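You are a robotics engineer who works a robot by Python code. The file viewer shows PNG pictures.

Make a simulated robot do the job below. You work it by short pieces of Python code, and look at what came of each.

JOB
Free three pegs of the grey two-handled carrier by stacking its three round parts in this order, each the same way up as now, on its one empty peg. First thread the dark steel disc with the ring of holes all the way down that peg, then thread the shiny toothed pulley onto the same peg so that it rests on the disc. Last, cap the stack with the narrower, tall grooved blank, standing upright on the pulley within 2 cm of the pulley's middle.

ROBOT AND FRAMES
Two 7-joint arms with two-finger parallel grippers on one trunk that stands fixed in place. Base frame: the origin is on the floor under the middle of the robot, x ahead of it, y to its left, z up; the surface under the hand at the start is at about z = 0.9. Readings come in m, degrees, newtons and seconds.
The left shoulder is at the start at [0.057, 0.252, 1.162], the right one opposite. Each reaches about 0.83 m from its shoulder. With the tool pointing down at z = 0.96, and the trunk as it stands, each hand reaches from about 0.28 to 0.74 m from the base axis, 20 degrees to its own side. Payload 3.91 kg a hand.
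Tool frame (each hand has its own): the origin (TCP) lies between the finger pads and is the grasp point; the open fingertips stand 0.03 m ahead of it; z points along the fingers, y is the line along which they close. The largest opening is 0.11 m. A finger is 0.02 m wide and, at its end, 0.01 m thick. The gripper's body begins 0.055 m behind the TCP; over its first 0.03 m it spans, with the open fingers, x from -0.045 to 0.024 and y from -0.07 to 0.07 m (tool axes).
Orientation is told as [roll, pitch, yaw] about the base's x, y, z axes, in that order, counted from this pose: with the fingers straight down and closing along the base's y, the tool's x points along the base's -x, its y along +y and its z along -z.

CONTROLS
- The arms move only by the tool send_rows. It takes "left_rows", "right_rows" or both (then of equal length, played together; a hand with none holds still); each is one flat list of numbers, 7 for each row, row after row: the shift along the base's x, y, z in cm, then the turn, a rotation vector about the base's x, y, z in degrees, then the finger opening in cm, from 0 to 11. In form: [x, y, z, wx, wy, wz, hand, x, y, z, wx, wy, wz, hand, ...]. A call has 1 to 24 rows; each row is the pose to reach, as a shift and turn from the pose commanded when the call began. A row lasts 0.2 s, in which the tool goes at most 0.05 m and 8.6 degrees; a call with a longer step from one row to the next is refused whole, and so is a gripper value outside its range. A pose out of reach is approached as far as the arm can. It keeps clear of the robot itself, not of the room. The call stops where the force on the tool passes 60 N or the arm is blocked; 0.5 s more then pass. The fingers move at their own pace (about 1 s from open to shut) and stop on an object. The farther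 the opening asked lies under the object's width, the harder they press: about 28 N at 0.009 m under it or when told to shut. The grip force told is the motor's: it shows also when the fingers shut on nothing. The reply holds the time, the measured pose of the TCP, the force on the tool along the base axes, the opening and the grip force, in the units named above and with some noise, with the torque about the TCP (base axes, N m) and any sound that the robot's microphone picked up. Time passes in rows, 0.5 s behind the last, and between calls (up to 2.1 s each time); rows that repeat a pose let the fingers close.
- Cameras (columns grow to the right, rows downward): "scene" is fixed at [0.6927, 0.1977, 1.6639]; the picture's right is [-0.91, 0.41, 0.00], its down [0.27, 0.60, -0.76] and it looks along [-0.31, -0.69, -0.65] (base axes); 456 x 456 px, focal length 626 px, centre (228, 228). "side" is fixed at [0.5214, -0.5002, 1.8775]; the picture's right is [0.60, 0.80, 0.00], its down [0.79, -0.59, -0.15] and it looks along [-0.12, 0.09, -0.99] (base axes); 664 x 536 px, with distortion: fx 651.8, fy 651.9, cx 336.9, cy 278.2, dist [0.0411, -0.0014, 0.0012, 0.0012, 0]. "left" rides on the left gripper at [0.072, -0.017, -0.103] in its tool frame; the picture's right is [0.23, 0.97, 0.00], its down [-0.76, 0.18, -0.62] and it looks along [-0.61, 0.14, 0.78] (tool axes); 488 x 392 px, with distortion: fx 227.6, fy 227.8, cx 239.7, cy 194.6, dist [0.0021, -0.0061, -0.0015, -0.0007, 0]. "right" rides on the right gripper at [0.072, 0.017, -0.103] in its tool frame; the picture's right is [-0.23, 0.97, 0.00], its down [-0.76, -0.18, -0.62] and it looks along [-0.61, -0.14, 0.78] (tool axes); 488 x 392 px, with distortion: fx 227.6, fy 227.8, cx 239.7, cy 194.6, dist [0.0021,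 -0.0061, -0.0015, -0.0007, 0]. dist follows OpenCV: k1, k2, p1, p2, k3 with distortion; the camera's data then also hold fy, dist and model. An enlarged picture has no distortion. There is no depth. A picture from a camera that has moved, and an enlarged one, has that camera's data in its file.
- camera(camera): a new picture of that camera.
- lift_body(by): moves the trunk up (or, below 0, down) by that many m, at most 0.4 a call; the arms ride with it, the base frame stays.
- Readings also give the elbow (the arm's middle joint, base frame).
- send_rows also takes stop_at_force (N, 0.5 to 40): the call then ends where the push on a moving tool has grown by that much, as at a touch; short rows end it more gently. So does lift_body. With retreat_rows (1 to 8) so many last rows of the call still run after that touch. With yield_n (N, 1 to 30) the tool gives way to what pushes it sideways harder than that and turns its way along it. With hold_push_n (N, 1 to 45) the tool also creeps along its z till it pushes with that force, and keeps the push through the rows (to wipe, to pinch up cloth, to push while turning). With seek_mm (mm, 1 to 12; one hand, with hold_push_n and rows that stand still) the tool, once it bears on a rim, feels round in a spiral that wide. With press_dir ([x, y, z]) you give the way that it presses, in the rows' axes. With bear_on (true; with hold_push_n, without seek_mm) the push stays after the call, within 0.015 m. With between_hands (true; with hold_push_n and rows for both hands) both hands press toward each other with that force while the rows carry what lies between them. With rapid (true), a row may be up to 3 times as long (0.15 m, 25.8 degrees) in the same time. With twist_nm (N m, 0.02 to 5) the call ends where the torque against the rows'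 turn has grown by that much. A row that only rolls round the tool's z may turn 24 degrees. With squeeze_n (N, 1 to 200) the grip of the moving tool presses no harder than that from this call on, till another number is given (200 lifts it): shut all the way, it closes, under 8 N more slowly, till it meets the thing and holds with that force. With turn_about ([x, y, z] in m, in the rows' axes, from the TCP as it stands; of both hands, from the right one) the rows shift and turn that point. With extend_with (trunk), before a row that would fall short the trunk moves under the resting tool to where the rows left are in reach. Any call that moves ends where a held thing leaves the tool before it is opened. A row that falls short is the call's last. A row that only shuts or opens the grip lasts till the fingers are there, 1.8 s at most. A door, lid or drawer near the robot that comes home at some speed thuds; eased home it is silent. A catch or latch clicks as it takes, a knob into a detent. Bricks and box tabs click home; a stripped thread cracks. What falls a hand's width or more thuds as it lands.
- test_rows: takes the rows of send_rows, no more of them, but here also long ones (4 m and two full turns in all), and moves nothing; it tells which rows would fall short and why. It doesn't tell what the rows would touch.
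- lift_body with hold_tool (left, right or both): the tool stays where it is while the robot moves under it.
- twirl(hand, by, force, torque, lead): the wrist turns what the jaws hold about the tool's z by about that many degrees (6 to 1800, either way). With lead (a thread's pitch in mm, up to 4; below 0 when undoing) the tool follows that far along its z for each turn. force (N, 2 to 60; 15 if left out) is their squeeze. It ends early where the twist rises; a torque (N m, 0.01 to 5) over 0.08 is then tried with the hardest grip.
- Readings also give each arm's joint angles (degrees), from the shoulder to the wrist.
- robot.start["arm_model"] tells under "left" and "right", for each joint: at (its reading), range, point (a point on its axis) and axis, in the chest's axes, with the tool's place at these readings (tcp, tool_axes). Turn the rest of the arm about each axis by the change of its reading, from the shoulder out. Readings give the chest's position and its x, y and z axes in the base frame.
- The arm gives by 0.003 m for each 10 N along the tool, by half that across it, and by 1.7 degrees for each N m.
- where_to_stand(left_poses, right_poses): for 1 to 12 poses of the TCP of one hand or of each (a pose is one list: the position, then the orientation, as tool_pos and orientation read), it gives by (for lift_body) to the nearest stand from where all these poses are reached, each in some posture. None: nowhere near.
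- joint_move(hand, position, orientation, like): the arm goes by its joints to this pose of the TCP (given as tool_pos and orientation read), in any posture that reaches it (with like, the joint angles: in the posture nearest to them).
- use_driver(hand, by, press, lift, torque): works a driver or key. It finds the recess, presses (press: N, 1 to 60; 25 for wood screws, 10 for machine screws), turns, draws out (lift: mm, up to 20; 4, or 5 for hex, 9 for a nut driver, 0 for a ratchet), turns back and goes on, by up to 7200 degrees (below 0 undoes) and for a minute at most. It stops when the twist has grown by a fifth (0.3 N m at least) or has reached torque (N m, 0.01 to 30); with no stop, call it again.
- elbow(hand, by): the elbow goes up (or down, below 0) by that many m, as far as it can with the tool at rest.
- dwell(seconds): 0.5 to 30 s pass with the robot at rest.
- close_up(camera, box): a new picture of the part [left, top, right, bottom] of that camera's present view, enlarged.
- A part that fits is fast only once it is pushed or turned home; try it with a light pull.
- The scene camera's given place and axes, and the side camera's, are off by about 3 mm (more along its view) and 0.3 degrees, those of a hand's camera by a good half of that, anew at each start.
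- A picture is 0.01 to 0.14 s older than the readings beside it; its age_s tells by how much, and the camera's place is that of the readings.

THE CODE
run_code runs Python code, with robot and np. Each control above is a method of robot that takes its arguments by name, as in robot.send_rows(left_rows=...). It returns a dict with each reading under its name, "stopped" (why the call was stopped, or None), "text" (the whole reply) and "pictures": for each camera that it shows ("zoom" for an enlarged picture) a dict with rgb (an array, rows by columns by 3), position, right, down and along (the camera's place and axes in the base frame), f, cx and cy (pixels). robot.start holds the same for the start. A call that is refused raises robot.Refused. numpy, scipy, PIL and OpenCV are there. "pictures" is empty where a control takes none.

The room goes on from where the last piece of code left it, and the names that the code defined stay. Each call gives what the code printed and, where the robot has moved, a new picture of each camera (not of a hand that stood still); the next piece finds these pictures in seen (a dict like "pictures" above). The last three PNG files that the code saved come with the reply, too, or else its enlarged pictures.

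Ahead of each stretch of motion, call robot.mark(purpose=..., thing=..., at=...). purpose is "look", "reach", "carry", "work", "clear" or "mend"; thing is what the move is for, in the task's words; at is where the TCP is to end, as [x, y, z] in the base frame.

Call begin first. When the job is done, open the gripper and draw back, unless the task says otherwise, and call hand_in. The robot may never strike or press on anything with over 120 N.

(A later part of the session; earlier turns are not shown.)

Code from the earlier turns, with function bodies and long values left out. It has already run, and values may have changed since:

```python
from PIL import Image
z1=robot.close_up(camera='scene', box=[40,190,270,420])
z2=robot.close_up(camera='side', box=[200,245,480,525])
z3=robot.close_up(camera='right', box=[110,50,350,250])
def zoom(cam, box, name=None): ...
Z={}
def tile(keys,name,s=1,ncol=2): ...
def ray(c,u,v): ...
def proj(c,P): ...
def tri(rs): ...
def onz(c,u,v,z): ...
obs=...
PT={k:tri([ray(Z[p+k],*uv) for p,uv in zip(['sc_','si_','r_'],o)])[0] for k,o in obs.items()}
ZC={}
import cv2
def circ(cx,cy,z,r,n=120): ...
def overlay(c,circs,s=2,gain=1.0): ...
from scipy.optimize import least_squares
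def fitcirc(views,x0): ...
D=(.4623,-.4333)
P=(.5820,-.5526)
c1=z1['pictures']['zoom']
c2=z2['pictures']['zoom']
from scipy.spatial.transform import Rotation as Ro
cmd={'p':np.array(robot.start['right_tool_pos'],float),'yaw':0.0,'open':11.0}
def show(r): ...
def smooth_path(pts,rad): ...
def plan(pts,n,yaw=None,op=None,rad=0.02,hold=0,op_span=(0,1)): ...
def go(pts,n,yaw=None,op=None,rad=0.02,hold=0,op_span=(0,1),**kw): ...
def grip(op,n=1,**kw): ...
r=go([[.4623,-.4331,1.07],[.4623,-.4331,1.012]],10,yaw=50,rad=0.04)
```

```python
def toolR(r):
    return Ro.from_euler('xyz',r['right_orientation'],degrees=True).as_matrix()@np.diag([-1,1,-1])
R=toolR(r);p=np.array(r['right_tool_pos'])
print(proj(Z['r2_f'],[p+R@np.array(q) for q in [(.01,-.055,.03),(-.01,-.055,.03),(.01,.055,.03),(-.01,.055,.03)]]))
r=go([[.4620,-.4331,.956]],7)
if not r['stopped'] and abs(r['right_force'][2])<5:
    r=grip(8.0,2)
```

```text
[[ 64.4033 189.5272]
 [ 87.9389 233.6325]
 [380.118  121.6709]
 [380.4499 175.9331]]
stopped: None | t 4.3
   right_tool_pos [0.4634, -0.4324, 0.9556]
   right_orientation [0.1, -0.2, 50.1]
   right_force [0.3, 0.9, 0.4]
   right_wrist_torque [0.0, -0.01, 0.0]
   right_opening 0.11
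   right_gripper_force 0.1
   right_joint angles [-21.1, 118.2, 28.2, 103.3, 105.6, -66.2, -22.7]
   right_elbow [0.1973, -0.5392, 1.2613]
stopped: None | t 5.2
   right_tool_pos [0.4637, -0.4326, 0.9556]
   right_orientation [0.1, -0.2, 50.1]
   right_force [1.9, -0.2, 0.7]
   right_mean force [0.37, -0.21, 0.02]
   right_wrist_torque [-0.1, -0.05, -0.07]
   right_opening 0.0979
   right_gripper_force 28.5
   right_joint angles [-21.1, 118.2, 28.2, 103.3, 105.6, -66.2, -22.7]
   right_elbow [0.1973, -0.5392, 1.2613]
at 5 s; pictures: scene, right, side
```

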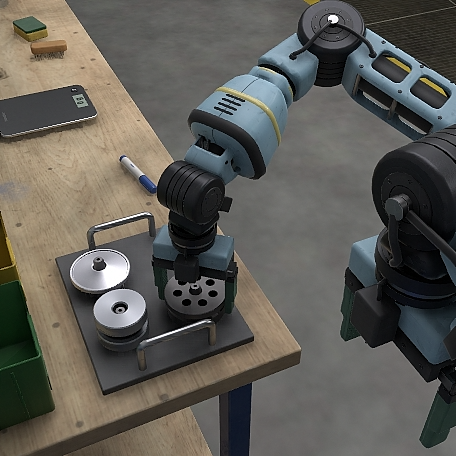

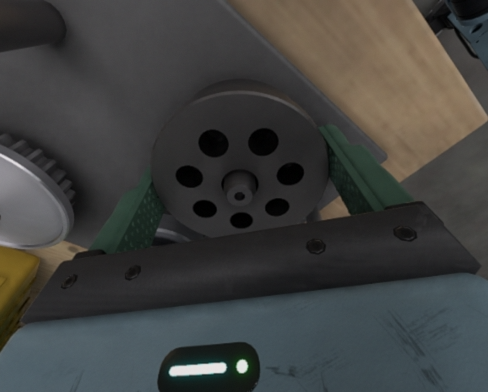

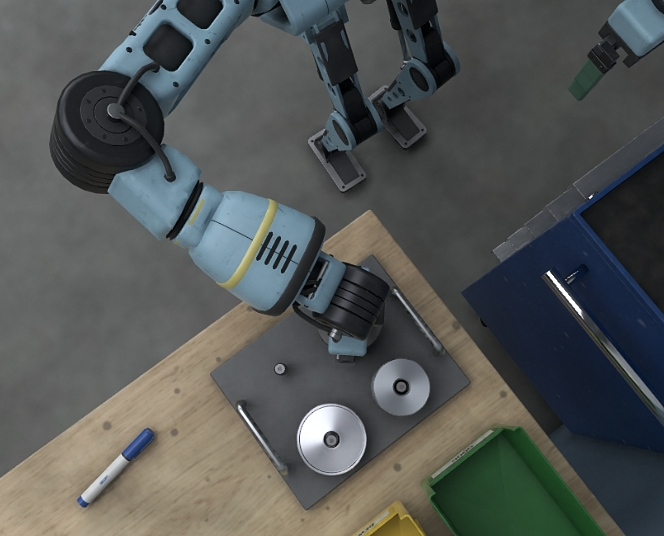

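```python
Z['r3']=zoom('right',[150,80,350,241])
Z['s3']=zoom('scene',[156,256,236,336])
Image.fromarray(overlay(Z['r3'],[(*D,.9584,.0476),(*D,.9584,.0104),(*PT['disc'],.0066)],gain=2)).save('a.png')
Image.fromarray(np.hstack([overlay(Z['sc_disc'],[],gain=1.7),overlay(Z['s3'],[],gain=1.7)])).save('b.png')
r_grip_disc=r
```

```text
at 5 s; pictures: a.png, b.png
```

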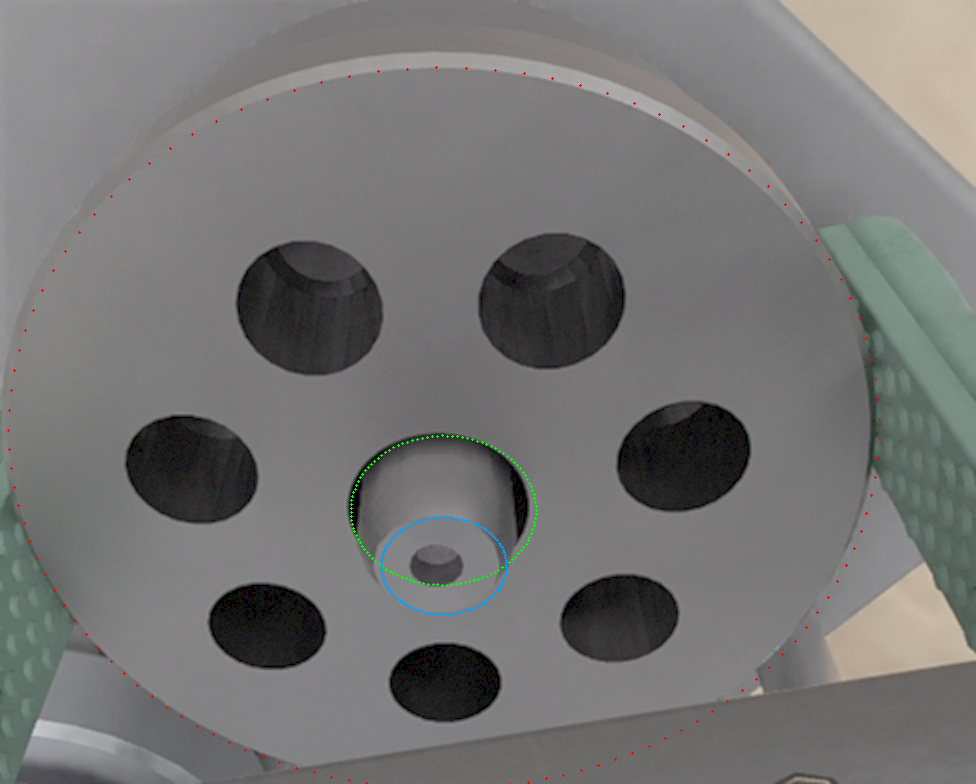

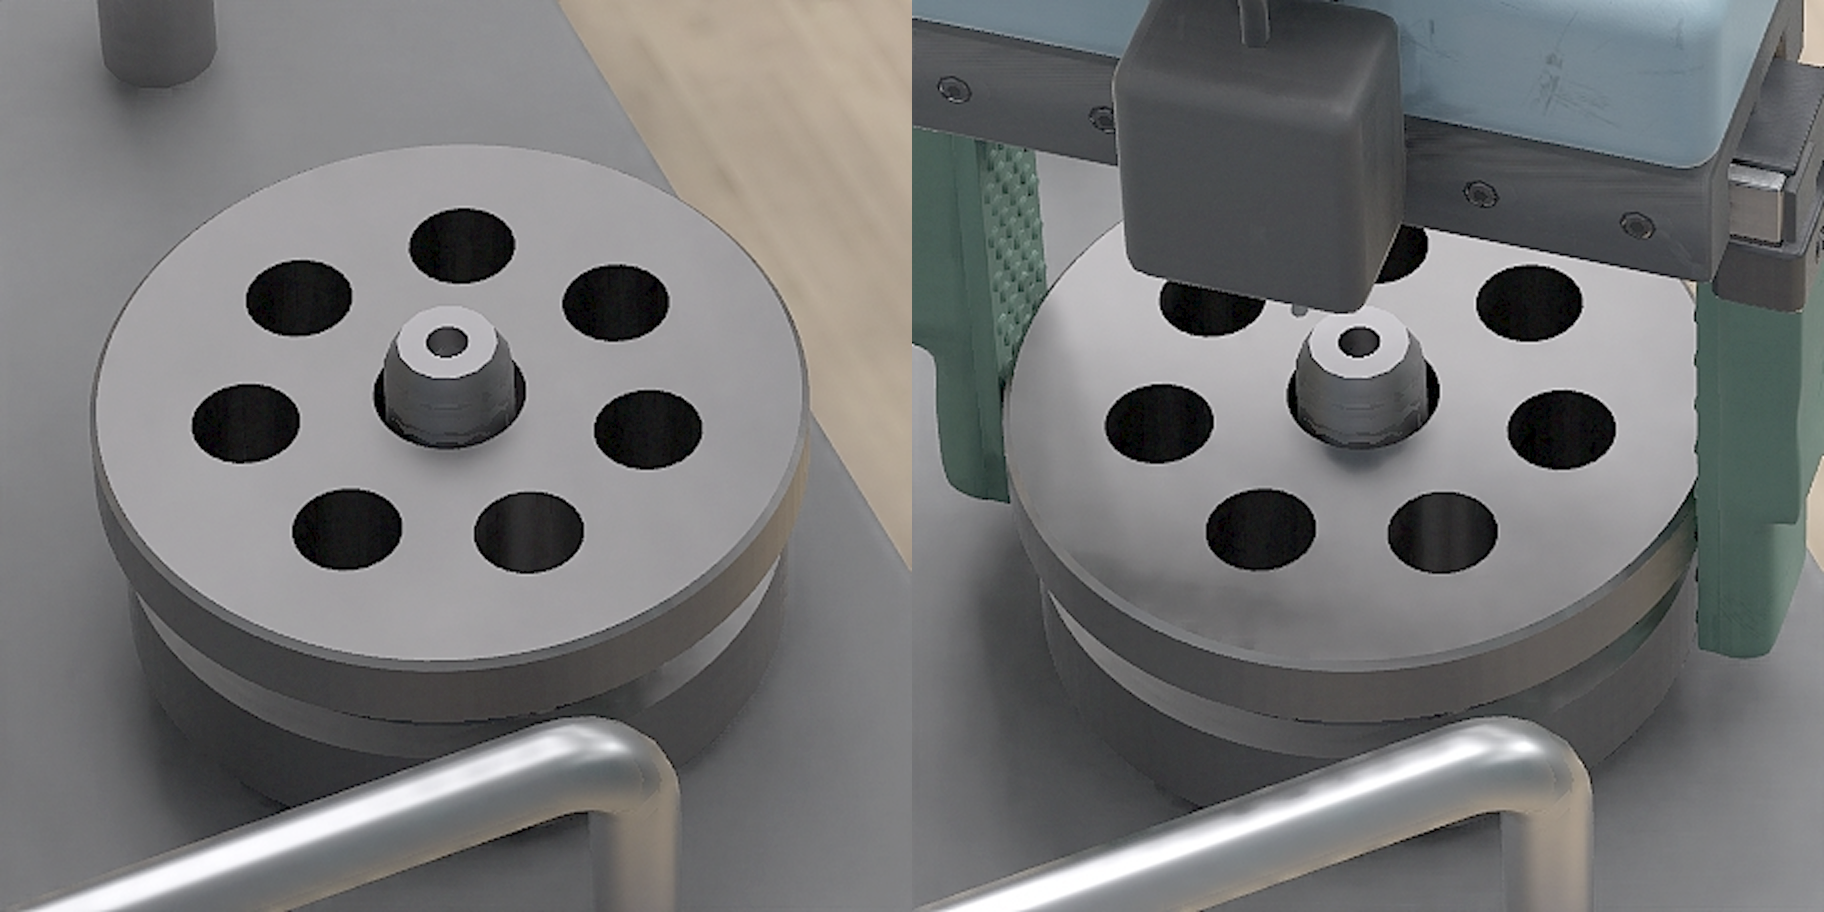

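```python
robot.mark(purpose='carry',thing='dark steel disc with the ring of holes',at=[.4630,-.5522,.956])
r=go([cmd['p']+[0,0,.070]],9)
```

```text
stopped: None | t 8.1
   right_tool_pos [0.4625, -0.4328, 1.0255]
   right_orientation [0.2, -0.1, 50.1]
   right_force [-0.5, 0.1, -18.6]
   right_wrist_torque [-0.02, 0.02, -0.03]
   right_opening 0.0975
   right_gripper_force 28.4
   right_joint angles [-12.3, 118.1, 29.8, 103.0, 110.0, -75.8, -24.0]
   right_elbow [0.1806, -0.5372, 1.2853]
at 8 s; pictures: scene, right, side
```

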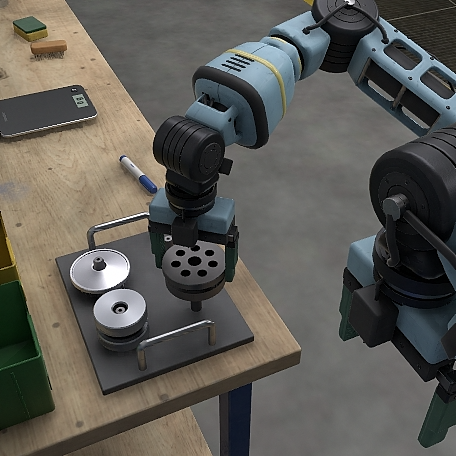

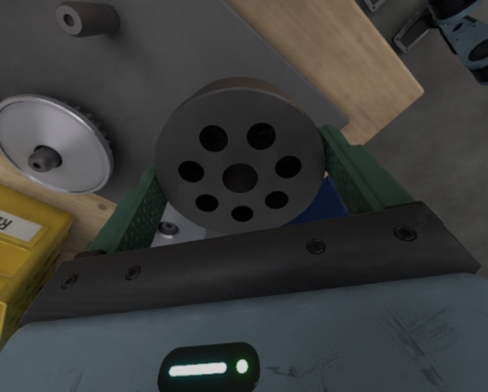

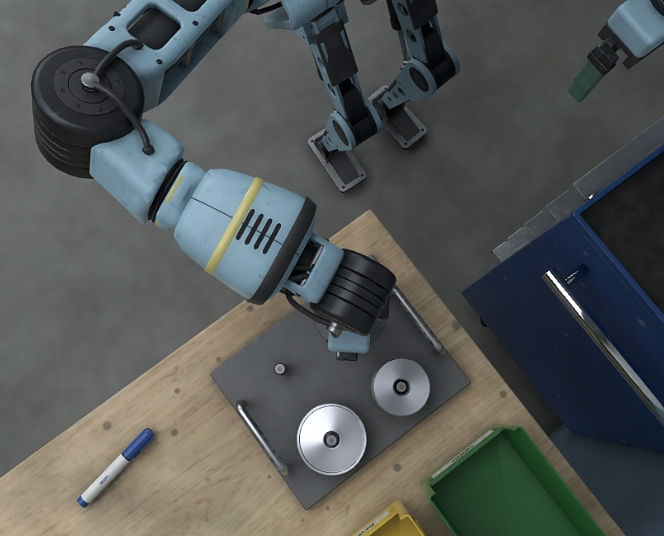

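```python
Z['r4']=zoom('right',[150,80,350,241])
Z['s4']=zoom('scene',[146,226,242,322])
from scipy import ndimage as ndi
def holes(c,thr=None):
    g=cv2.GaussianBlur(c['rgb'].astype(np.float32).mean(2),(0,0),1)
    bg=cv2.morphologyEx(g,cv2.MORPH_CLOSE,cv2.getStructuringElement(cv2.MORPH_ELLIPSE,(111,111)))
    m=(g<0.66*bg).astype(np.uint8)
    cs,_=cv2.findContours(m,cv2.RETR_EXTERNAL,cv2.CHAIN_APPROX_NONE)
    out=[]
    for k in cs:
        if 1000<cv2.contourArea(k)<8000:
            e=cv2.fitEllipse(k); a=np.pi*e[1][0]*e[1][1]/4
            if abs(cv2.contourArea(k)/a-1)<0.04: out.append((e,k[:,0,:]+.5))
    return out
for k in ('r3','r4'):
    print(k,[(np.round(e[0],1).tolist(),np.round(e[1],0).tolist()) for e,_ in holes(Z[k])])
D2=(D[0]-.0012,D[1]-.0002)
Image.fromarray(overlay(Z['r4'],[(*D2,1.0283,.0476),(*D2,1.0233,.0476),(*D2,1.0233,.0102)],gain=2)).save('a.png')
Image.fromarray(overlay(Z['s4'],[],gain=1.7)).save('b.png')
```

```text
r3 [([222.1, 340.8], [40.0, 56.0]), ([133.2, 312.6], [43.0, 59.0]), ([309.3, 308.5], [43.0, 60.0]), ([95.2, 234.2], [53.0, 68.0]), ([341.4, 227.7], [54.0, 68.0]), ([154.3, 153.6], [66.0, 74.0]), ([275.4, 150.1], [67.0, 75.0])]
r4 [([224.4, 324.8], [39.0, 54.0]), ([138.0, 298.3], [42.0, 57.0]), ([307.9, 291.3], [43.0, 58.0]), ([218.8, 237.9], [71.0, 87.0]), ([99.9, 221.6], [52.0, 65.0]), ([336.4, 210.8], [53.0, 66.0]), ([154.4, 141.8], [64.0, 71.0]), ([270.2, 136.0], [66.0, 71.0])]
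at 8 s; pictures: a.png, b.png
```

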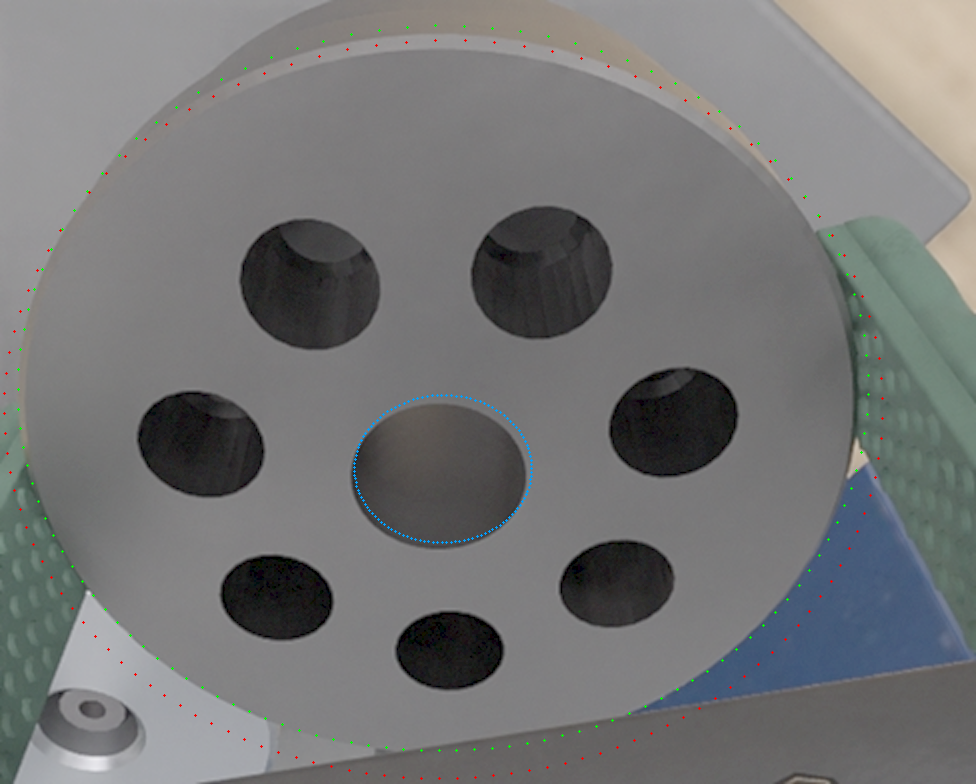

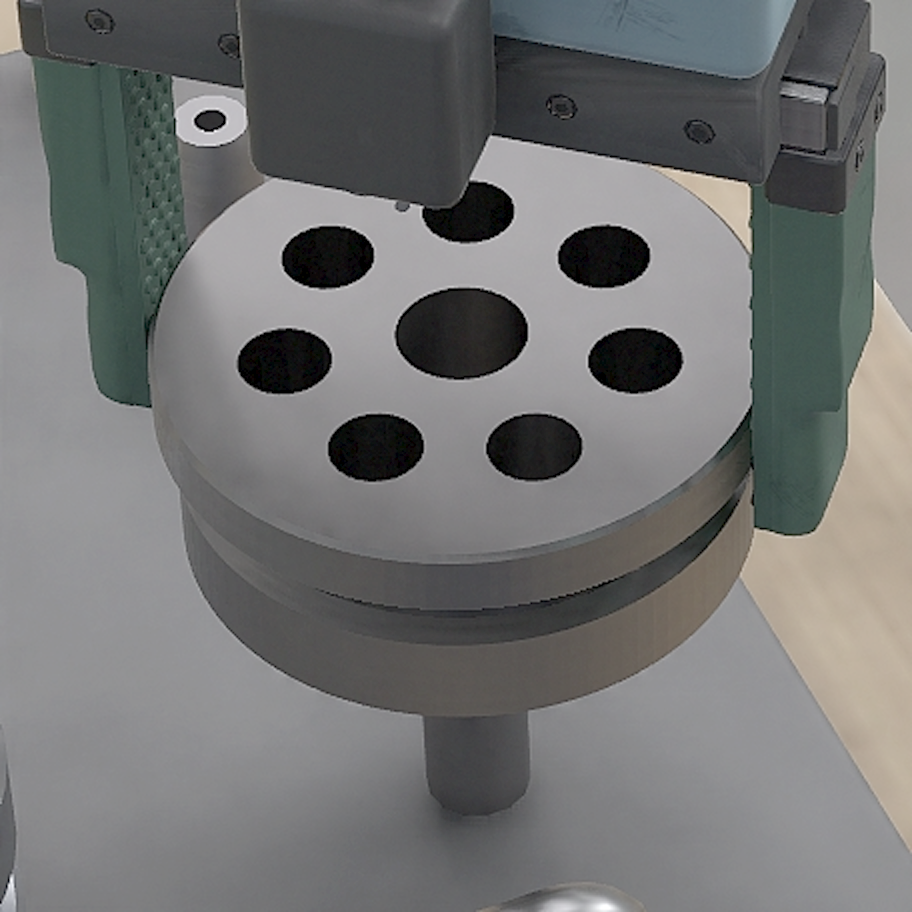

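```python
def fit_disc(c,x0,rb=None,rh=None):
    hs=[k for e,k in holes(c)]
    cen=[k.mean(0) for k in hs]; m=np.mean(cen,0)
    hs=[k for k,q in zip(hs,cen) if np.linalg.norm(q-m)>50]
    def local(x,k):
        Rm=Ro.from_rotvec([x[3],x[4],0]).as_matrix();n=Rm[:,2]
        d=c['along']+np.outer((k[:,0]-c['cx'])/c['f'],c['right'])+np.outer((k[:,1]-c['cy'])/c['f'],c['down'])
        t=((x[:3]-c['position'])@n)/(d@n)
        return ((c['position']+d*t[:,None]-x[:3])@Rm)[:,:2]
    x=np.r_[x0,0,0]
    an=np.array([np.arctan2(*local(x,k).mean(0)[::-1]) for k in hs])
    idx=np.round((an-an[0])/(2*np.pi/7))
    def res(x):
        o=[]
        for k,i in zip(hs,idx):
            a=x[5]+i*2*np.pi/7
            o.append(np.linalg.norm(local(x,k)-x[6]*np.array([np.cos(a),np.sin(a)]),axis=1)-x[7])
        o.append([100*(x[2]-x0[2])] if rb is None else [100*(x[6]-rb)])
        return np.concatenate(o)
    s=least_squares(res,np.r_[x,an[0],.028,.007],x_scale=.001)
    return s.x,s.fun.std()
x3,e=fit_disc(Z['r3'],np.r_[D,.9584]);print(x3,np.degrees(x3[3:5]),e)
x4,e=fit_disc(Z['r4'],np.r_[D,1.023],rb=x3[6]);print(x4,np.degrees(x4[3:5]),e)
print(x3[:3]-r_grip_disc['right_tool_pos'],x4[:3]-r['right_tool_pos'])
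for k,z in (('sc_disc',.958),('s4',1.023)):
    x,e=fit_disc(Z[k],np.r_[D,z]);print(k,x,np.degrees(x[3:5]),e)
```

```text
[ 0.4622 -0.4341  0.9584 -0.0005  0.0003  0.6766  0.0274  0.0072] [-0.0259  0.0155] 7.554862285051041e-05
[ 0.4627 -0.433   1.0225  0.0058  0.001   0.6977  0.0274  0.0072] [0.3307 0.0587] 7.705864487100757e-05
[-0.0015 -0.0015  0.0028] [ 0.0002 -0.0002 -0.003 ]
sc_disc [ 0.4626 -0.4334  0.958  -0.0017  0.0017  1.5734  0.0279  0.0073] [-0.0952  0.0983] 9.276892761979783e-05
numpy/_core/fromnumeric.py:3860: RuntimeWarning: Mean of empty slice.
  return _methods._mean(a, axis=axis, dtype=dtype,
numpy/_core/_methods.py:144: RuntimeWarning: invalid value encountered in scalar divide
  ret = ret.dtype.type(ret / rcount)
Traceback (most recent call last):
  File "code13", line 27, in <module>
    x,e=fit_disc(Z[k],np.r_[D,z]);print(k,x,np.degrees(x[3:5]),e)
        ~~~~~~~~^^^^^^^^^^^^^^^^^
  File "code13", line 13, in fit_disc
    idx=np.round((an-an[0])/(2*np.pi/7))
                     ~~^^^
IndexError: index 0 is out of bounds for axis 0 with size 0
at 8 s; pictures: none, as the robot has not moved
```

```python
r=go([[.4617,-.5536,1.025]],10)
Z['r5']=zoom('right',[150,70,350,231])
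x5,e=fit_disc(Z['r5'],np.r_[PT['peg'][:2],1.021],rb=x3[6]);print(x5,np.degrees(x5[3:5]),e, x5[:3]-r['right_tool_pos'])
Z['s5']=zoom('scene',[115,175,215,275])
Z['si5']=zoom('side',[225,324,336,414])
def corr(c,ref,uv,Pw):
    c=dict(c); e=(np.array(uv)-proj(ref,Pw)[0])*c['f']/ref['f']; c['cx']+=e[0]; c['cy']+=e[1]; return c
E=PT['peg'][:2]
def sc_c(c): return corr(c,Z['sc_peg'],obs['peg'][0],PT['peg'])
def si_c(c): return corr(c,Z['si_peg'],obs['peg'][1],PT['peg'])
cs=[(*E,x5[2],.0476),(*E,x5[2],.0102),(*E,.918,.0083),(*E,x5[2]-.039,.045)]
Image.fromarray(overlay(sc_c(Z['s5']),cs,gain=1.7)).save('a.png')
Image.fromarray(overlay(si_c(Z['si5']),cs[:1],gain=1.7)).save('b.png')
```

```text
stopped: None | t 11.3
   right_tool_pos [0.4623, -0.5535, 1.0252]
   right_orientation [0.2, -0.2, 50.1]
   right_force [-1.1, 0.7, -18.4]
   right_wrist_torque [-0.03, 0.01, -0.02]
   right_opening 0.0974
   right_gripper_force 28.3
   right_joint angles [-10.8, 111.0, 26.7, 86.6, 107.9, -81.2, -43.9]
   right_elbow [0.1532, -0.5573, 1.2551]
[ 0.4621 -0.5541  1.0194 -0.0005  0.0023  0.7133  0.0274  0.0072] [-0.0303  0.1292] 8.059836633985662e-05 [-0.0002 -0.0006 -0.0058]
at 11 s; pictures: scene, right, side, a.png, b.png
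```

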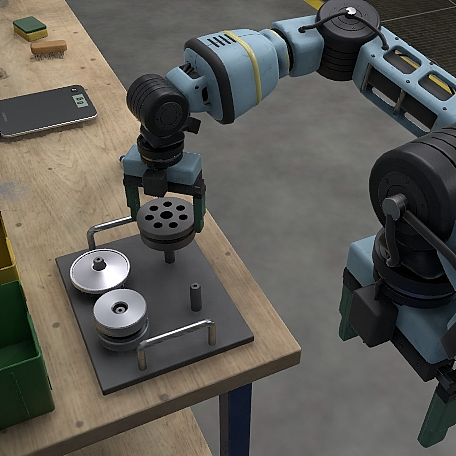

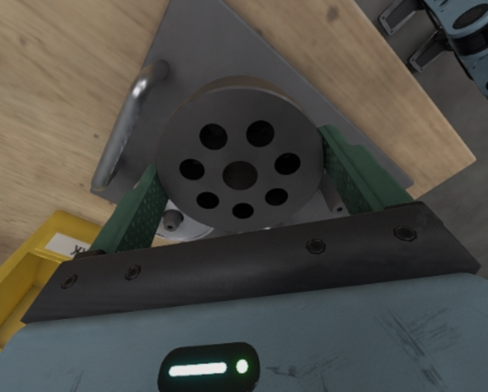

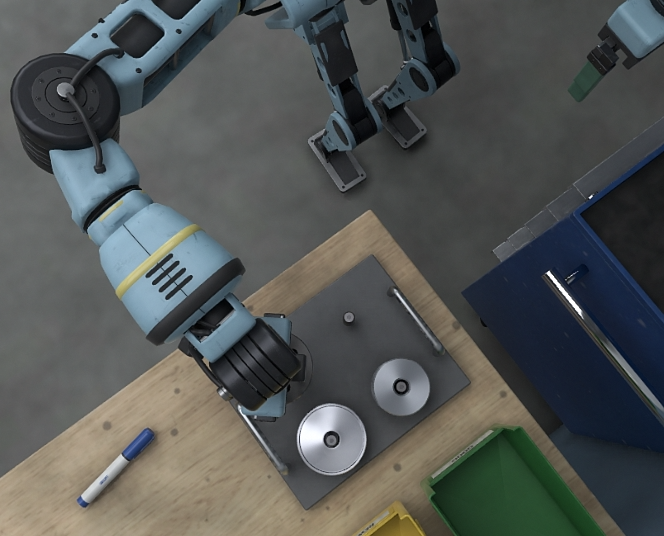

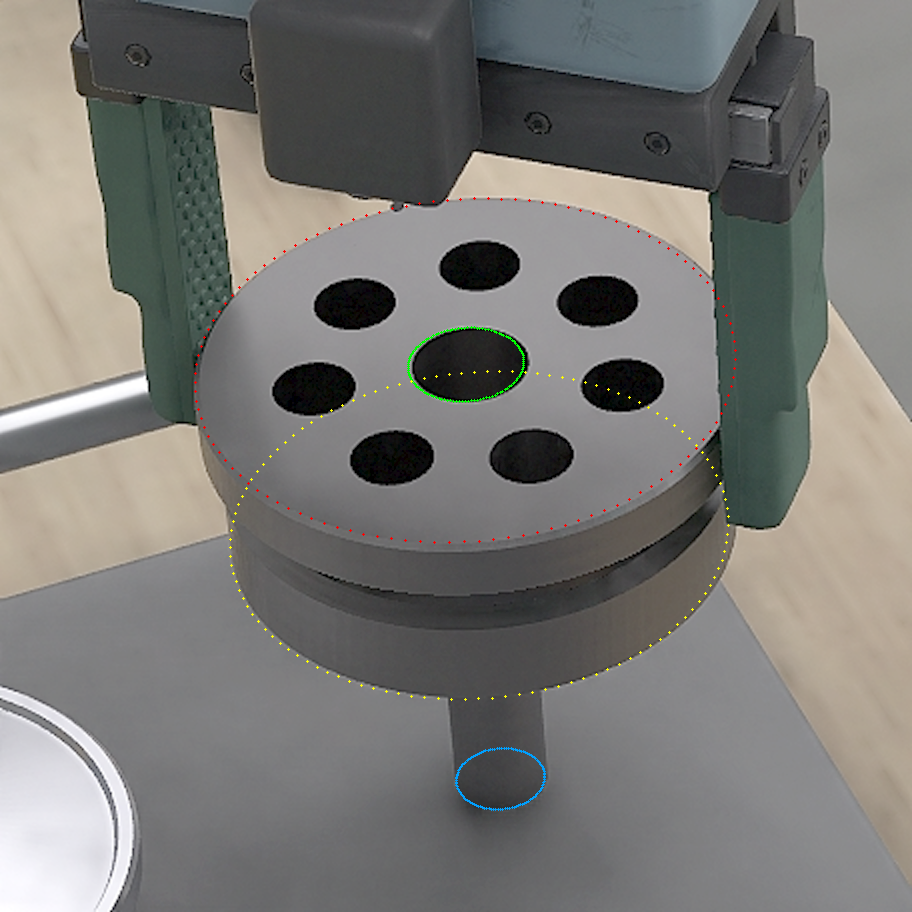

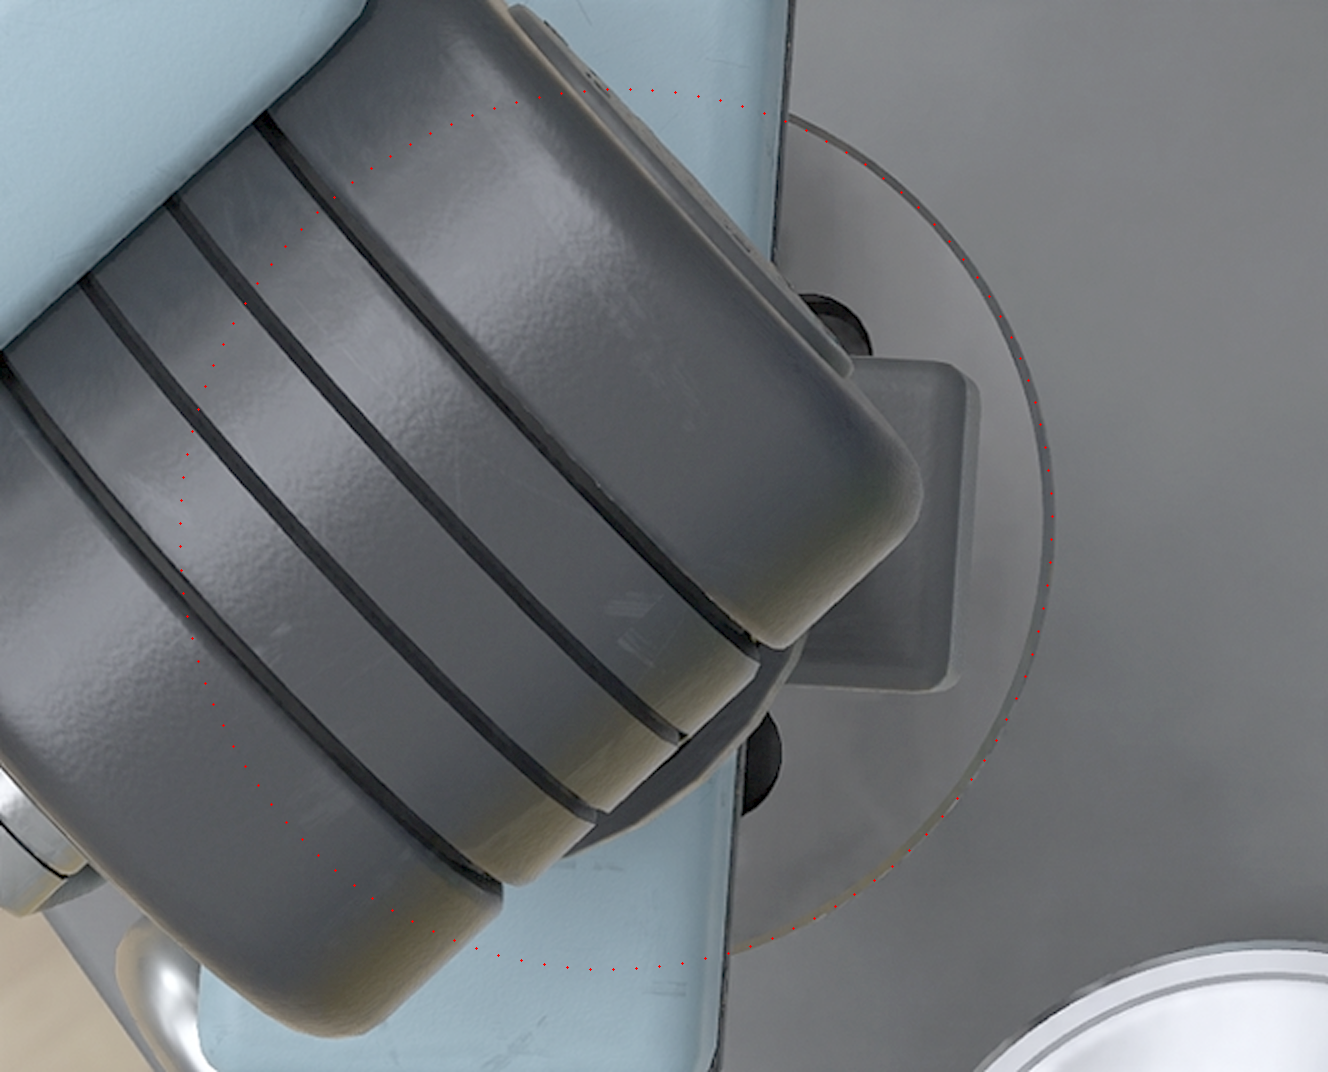

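```python
r=go([[.4617,-.5533,1.015],[.4616,-.5534,.961]],10,rad=0.003,stop_at_force=14)
Z['r6']=zoom('right',[150,70,350,231])
x6,e=fit_disc(Z['r6'],np.r_[PT['peg'][:2],.959],rb=x3[6]);print(x6,np.degrees(x6[3:5]),e, x6[:3]-r['right_tool_pos'])
```

```text
stopped: None | t 14.3
   right_tool_pos [0.4629, -0.5525, 0.965]
   right_orientation [0.0, -0.1, 50.2]
   right_force [1.7, -0.6, -12.7]
   right_wrist_torque [0.0, 0.06, 0.02]
   right_opening 0.0974
   right_gripper_force 28.4
   right_joint angles [-18.2, 110.7, 25.6, 87.4, 106.8, -72.5, -43.4]
   right_elbow [0.1632, -0.56, 1.24]
[ 0.4617 -0.5531  0.9585 -0.0005 -0.0006  0.715   0.0274  0.0072] [-0.0276 -0.0317] 7.641045094675404e-05 [-0.0012 -0.0006 -0.0065]
at 14 s; pictures: scene, right, side, 042_zoom.png
```

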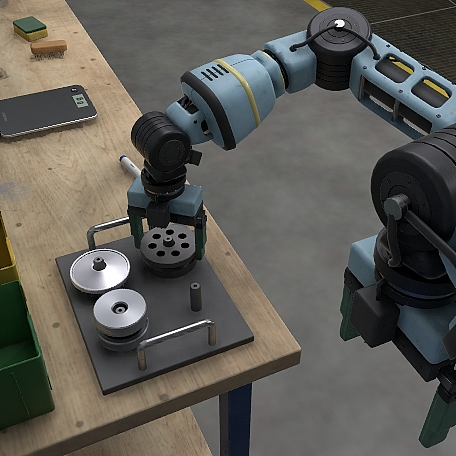

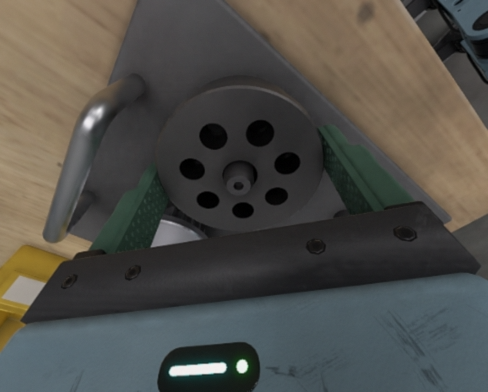

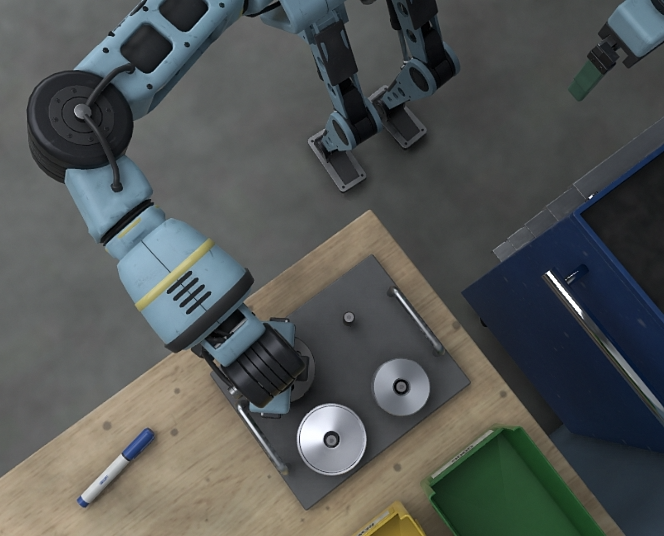

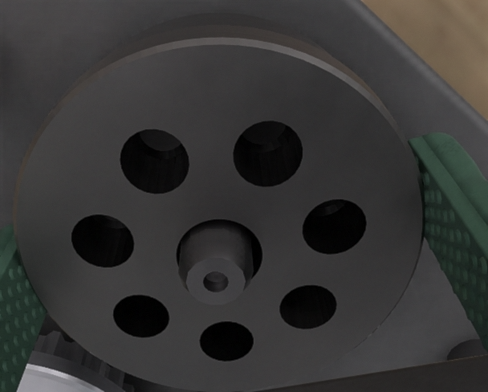

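```python
robot.mark(purpose='clear',thing='dark steel disc with the ring of holes',at=[.4622,-.553,1.015])
r=grip(11.0,1)
robot.mark(purpose='reach',thing='shiny toothed pulley',at=[.582,-.5526,.954])
c0=cmd['p'].copy()
r=go([[c0[0],c0[1],1.035],[.5812,-.5530,1.035],[.5812,-.5530,1.005]],13,rad=[(.035,.04),(.04,.025)])
Z['r7']=zoom('right',[155,62,321,195])
Image.fromarray(overlay(Z['r7'],[(*P,.9462,.0478),(*P,.9462,.0104),(*PT['pul'],.0066)],gain=1.3)).save('a.png')
```

```text
stopped: None | t 16.5
   right_tool_pos [0.4611, -0.555, 0.9657]
   right_orientation [0.2, 0.0, 50.0]
   right_force [0.1, 0.4, -0.3]
   right_mean force [-0.32, 0.04, -2.39]
   right_wrist_torque [-0.02, 0.0, 0.0]
   right_opening 0.11
   right_gripper_force 0.1
   right_joint angles [-18.5, 110.8, 25.6, 87.0, 107.0, -72.5, -43.8]
   right_elbow [0.1663, -0.5611, 1.2392]
stopped: None | t 19.5
   right_tool_pos [0.5824, -0.5522, 1.0054]
   right_orientation [0.2, 0.0, 50.0]
   right_force [1.2, 0.1, -0.1]
   right_wrist_torque [-0.02, 0.02, 0.01]
   right_opening 0.11
   right_gripper_force 0.0
   right_joint angles [-40.6, 133.3, 37.9, 49.6, 125.1, -77.9, -58.9]
   right_elbow [0.2846, -0.485, 1.2431]
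at 20 s; pictures: scene, right, side, a.png
```

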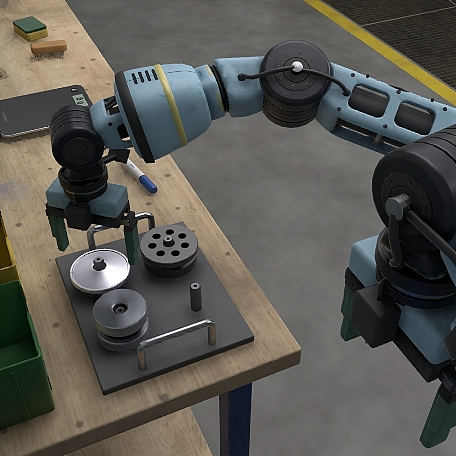

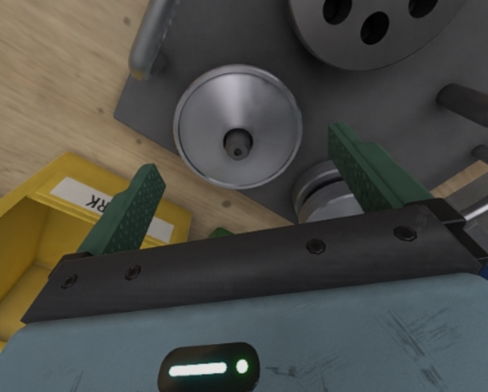

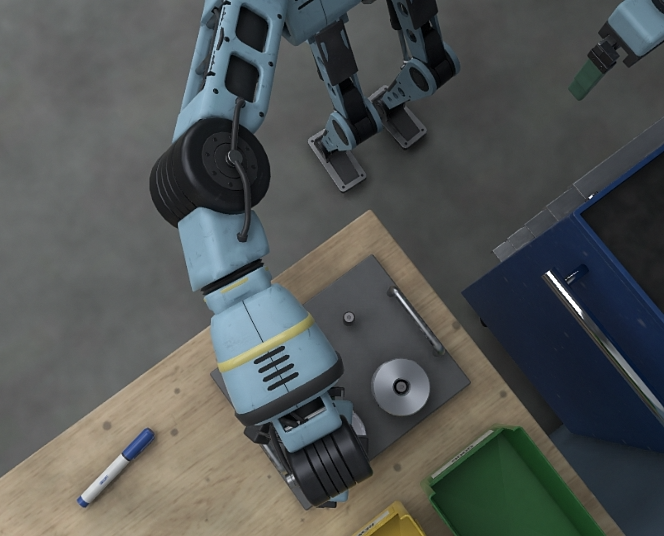

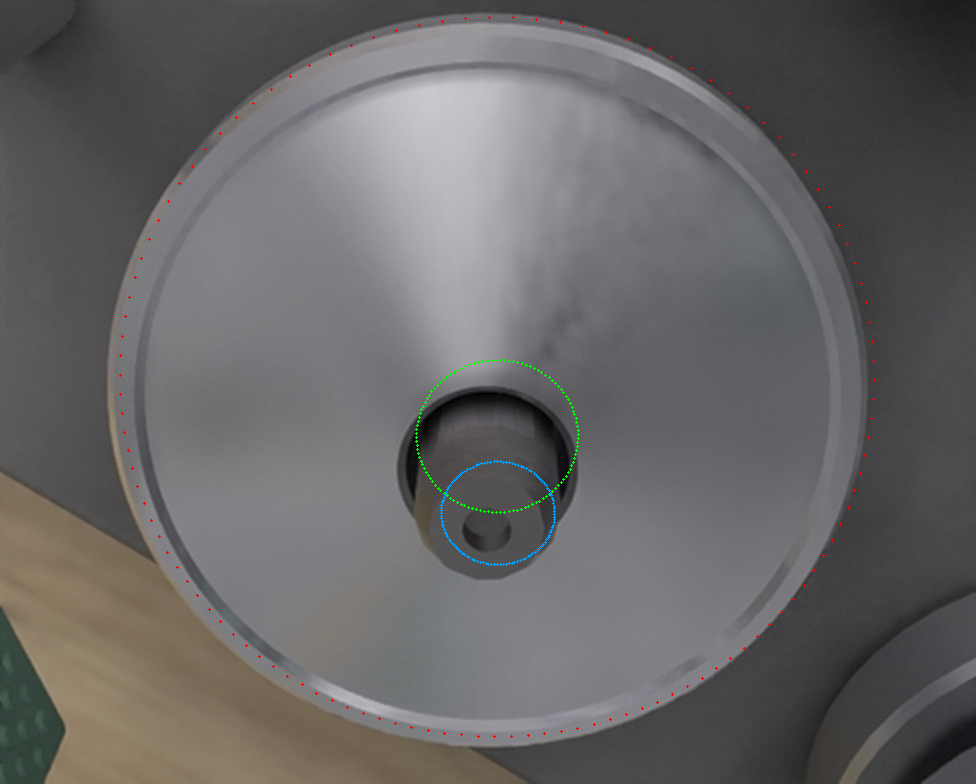

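```python
print('peg top',onz(Z['r7'],243,264.5,.968))
print('rim',fitcirc([(Z['r7'],[(57.5,193),(431,193),(244,11.5),(244,372),(112,62),(376,62)])],[.582,-.553,.946,.047]))
Z['s7']=zoom('scene',[62,234,138,310])
c=corr(Z['s7'],Z['sc_pul'],obs['pul'][0],PT['pul'])
Pp=PT['pul'][:2]
print('hub',fitcirc([(ZC['sc_pul'],[((1283-912)/2,395/2),((1443-912)/2,380/2),((1355-912)/2,443/2),((1420-912)/2,343/2)]),(ZC['si_pul'],[(940-664,271),(1040-664,271),(326,220),(326,322)]),(ZC['r_pul'],[((1389-976)/2,488/2),((1548-976)/2,495/2),((1465-976)/2,434/2)])],[.582,-.553,.95,.011]))
cs=[(*P,.9462,.0478),(*P,.951,.0114),(*P,.9445,.044)]
Image.fromarray(np.hstack([overlay(c,cs,gain=.6),overlay(c,[],gain=.5)])).save('a.png')
Image.fromarray(np.hstack([overlay(Z['r2_pul'],[],gain=1),overlay(Z['r_pul'],[],gain=1)])).save('b.png')
```

```text
peg top [ 0.5839 -0.553   0.968 ]
rim (array([ 0.5236, -0.597 ,  1.1081,  0.    ]), np.float64(1.1743980861574904e-09))
hub (array([ 0.5818, -0.5527,  0.9528,  0.0114]), np.float64(0.00038980475309429927))
at 20 s; pictures: a.png, b.png
```

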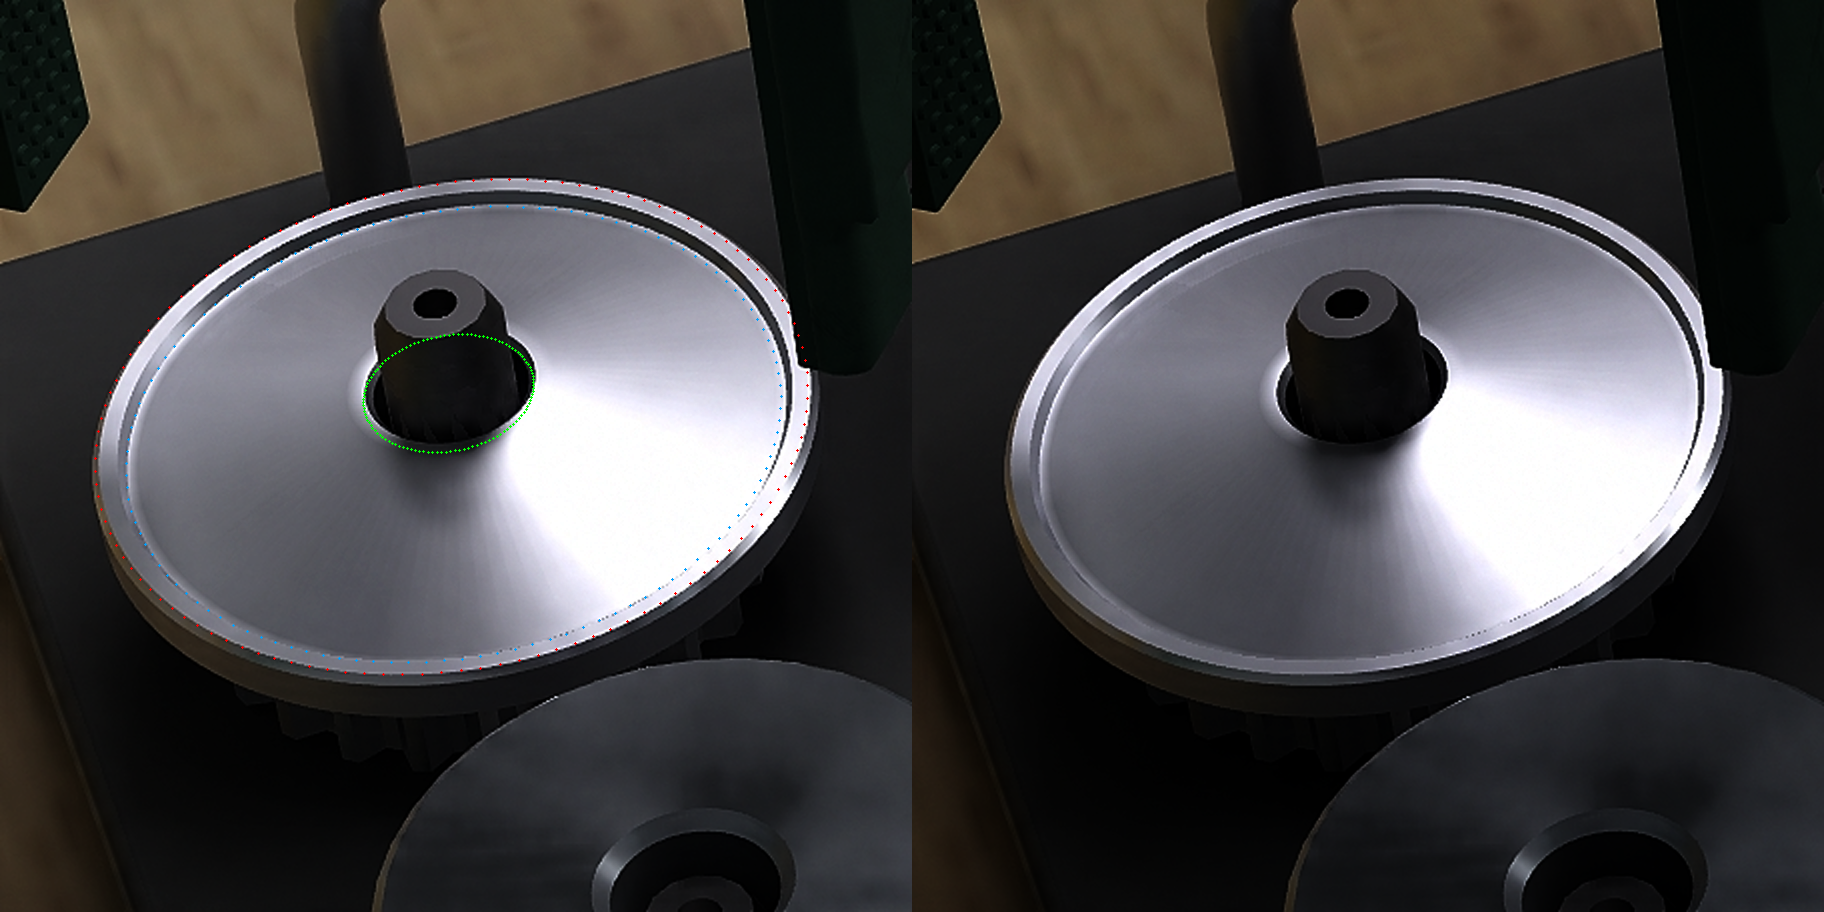

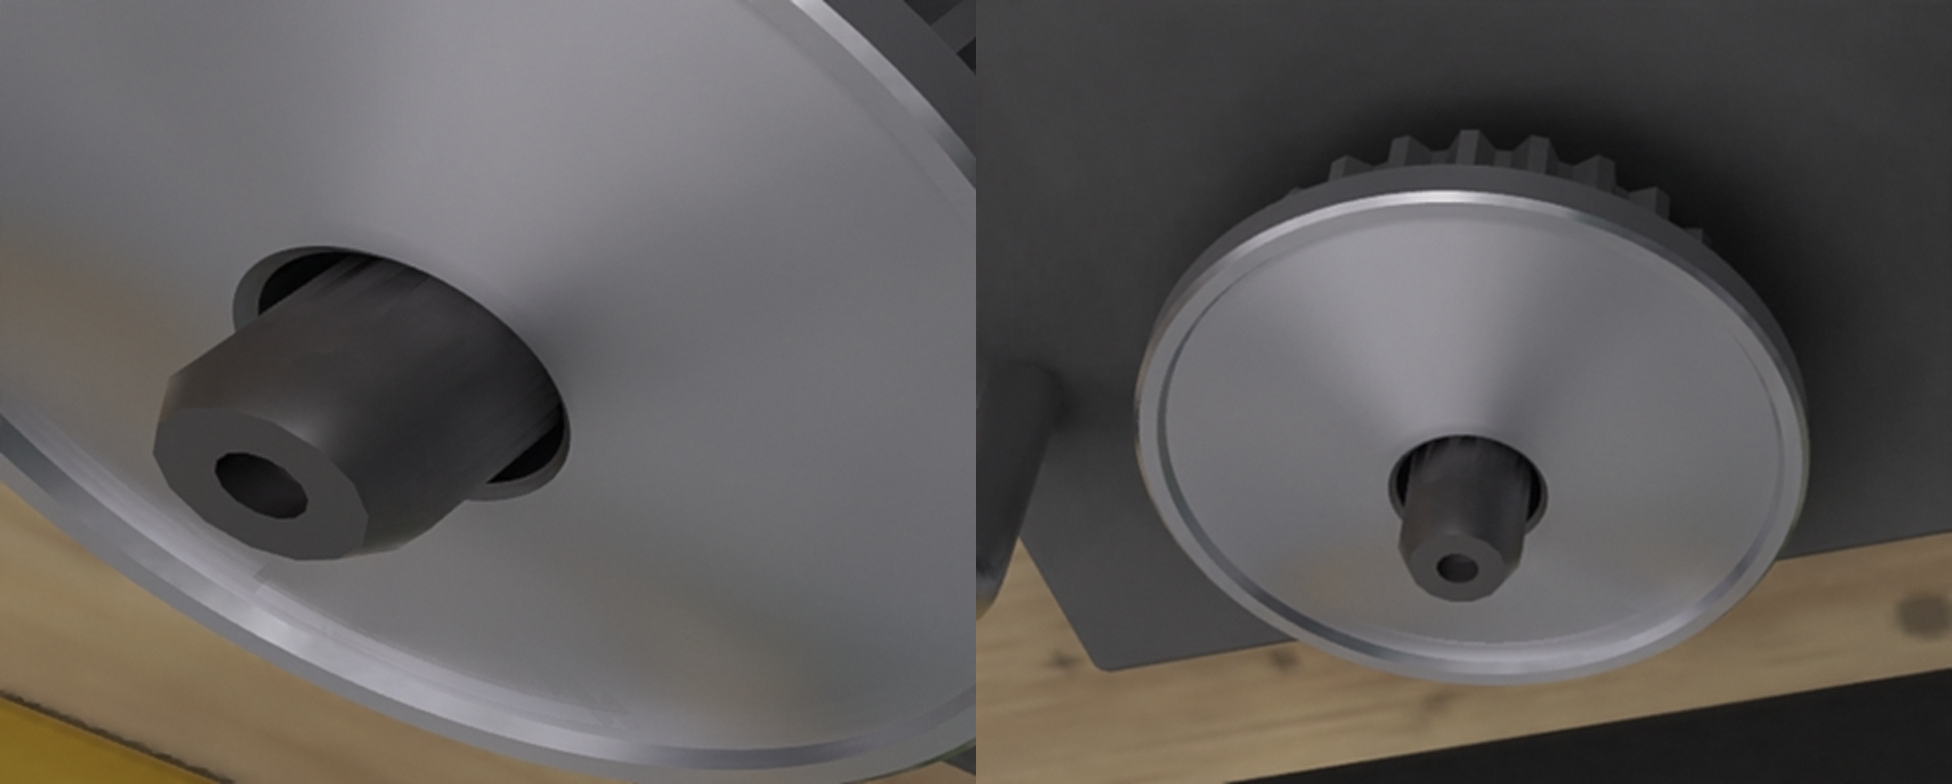

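```python
r=go([[.5818,-.5533,.9545]],7)
if not r['stopped'] and abs(r['right_force'][2])<5:
    r=grip(8.0,2)
r_grip_pul=r
Z['r8']=zoom('right',[150,70,350,231])
Z['s8']=zoom('scene',[62,234,138,310])
Image.fromarray(overlay(Z['r8'],[(*P,.9462,.0478),(*P,.9528,.0114),(*PT['pul'],.0066)],gain=1.3)).save('a.png')
Image.fromarray(np.hstack([overlay(Z['s7'],[],gain=1),overlay(Z['s8'],[],gain=1)])).save('b.png')
```

```text
stopped: None | t 21.2
   right_tool_pos [0.5806, -0.5535, 0.9535]
   right_orientation [0.2, 0.0, 50.0]
   right_force [0.2, 0.1, -0.1]
   right_wrist_torque [-0.01, 0.0, 0.01]
   right_opening 0.11
   right_gripper_force 0.1
   right_joint angles [-46.0, 132.8, 38.5, 50.2, 125.2, -72.5, -58.8]
   right_elbow [0.29, -0.4817, 1.2207]
stopped: None | t 22.2
   right_tool_pos [0.5805, -0.5538, 0.9534]
   right_orientation [0.1, 0.0, 50.0]
   right_force [-0.7, -1.2, -0.3]
   right_mean force [0.05, -0.29, 0.2]
   right_wrist_torque [0.09, 0.0, -0.02]
   right_opening 0.0962
   right_gripper_force 27.7
   right_joint angles [-46.0, 132.7, 38.5, 50.2, 125.2, -72.5, -58.8]
   right_elbow [0.29, -0.4817, 1.2207]
at 22 s; pictures: scene, right, side, a.png, b.png
```

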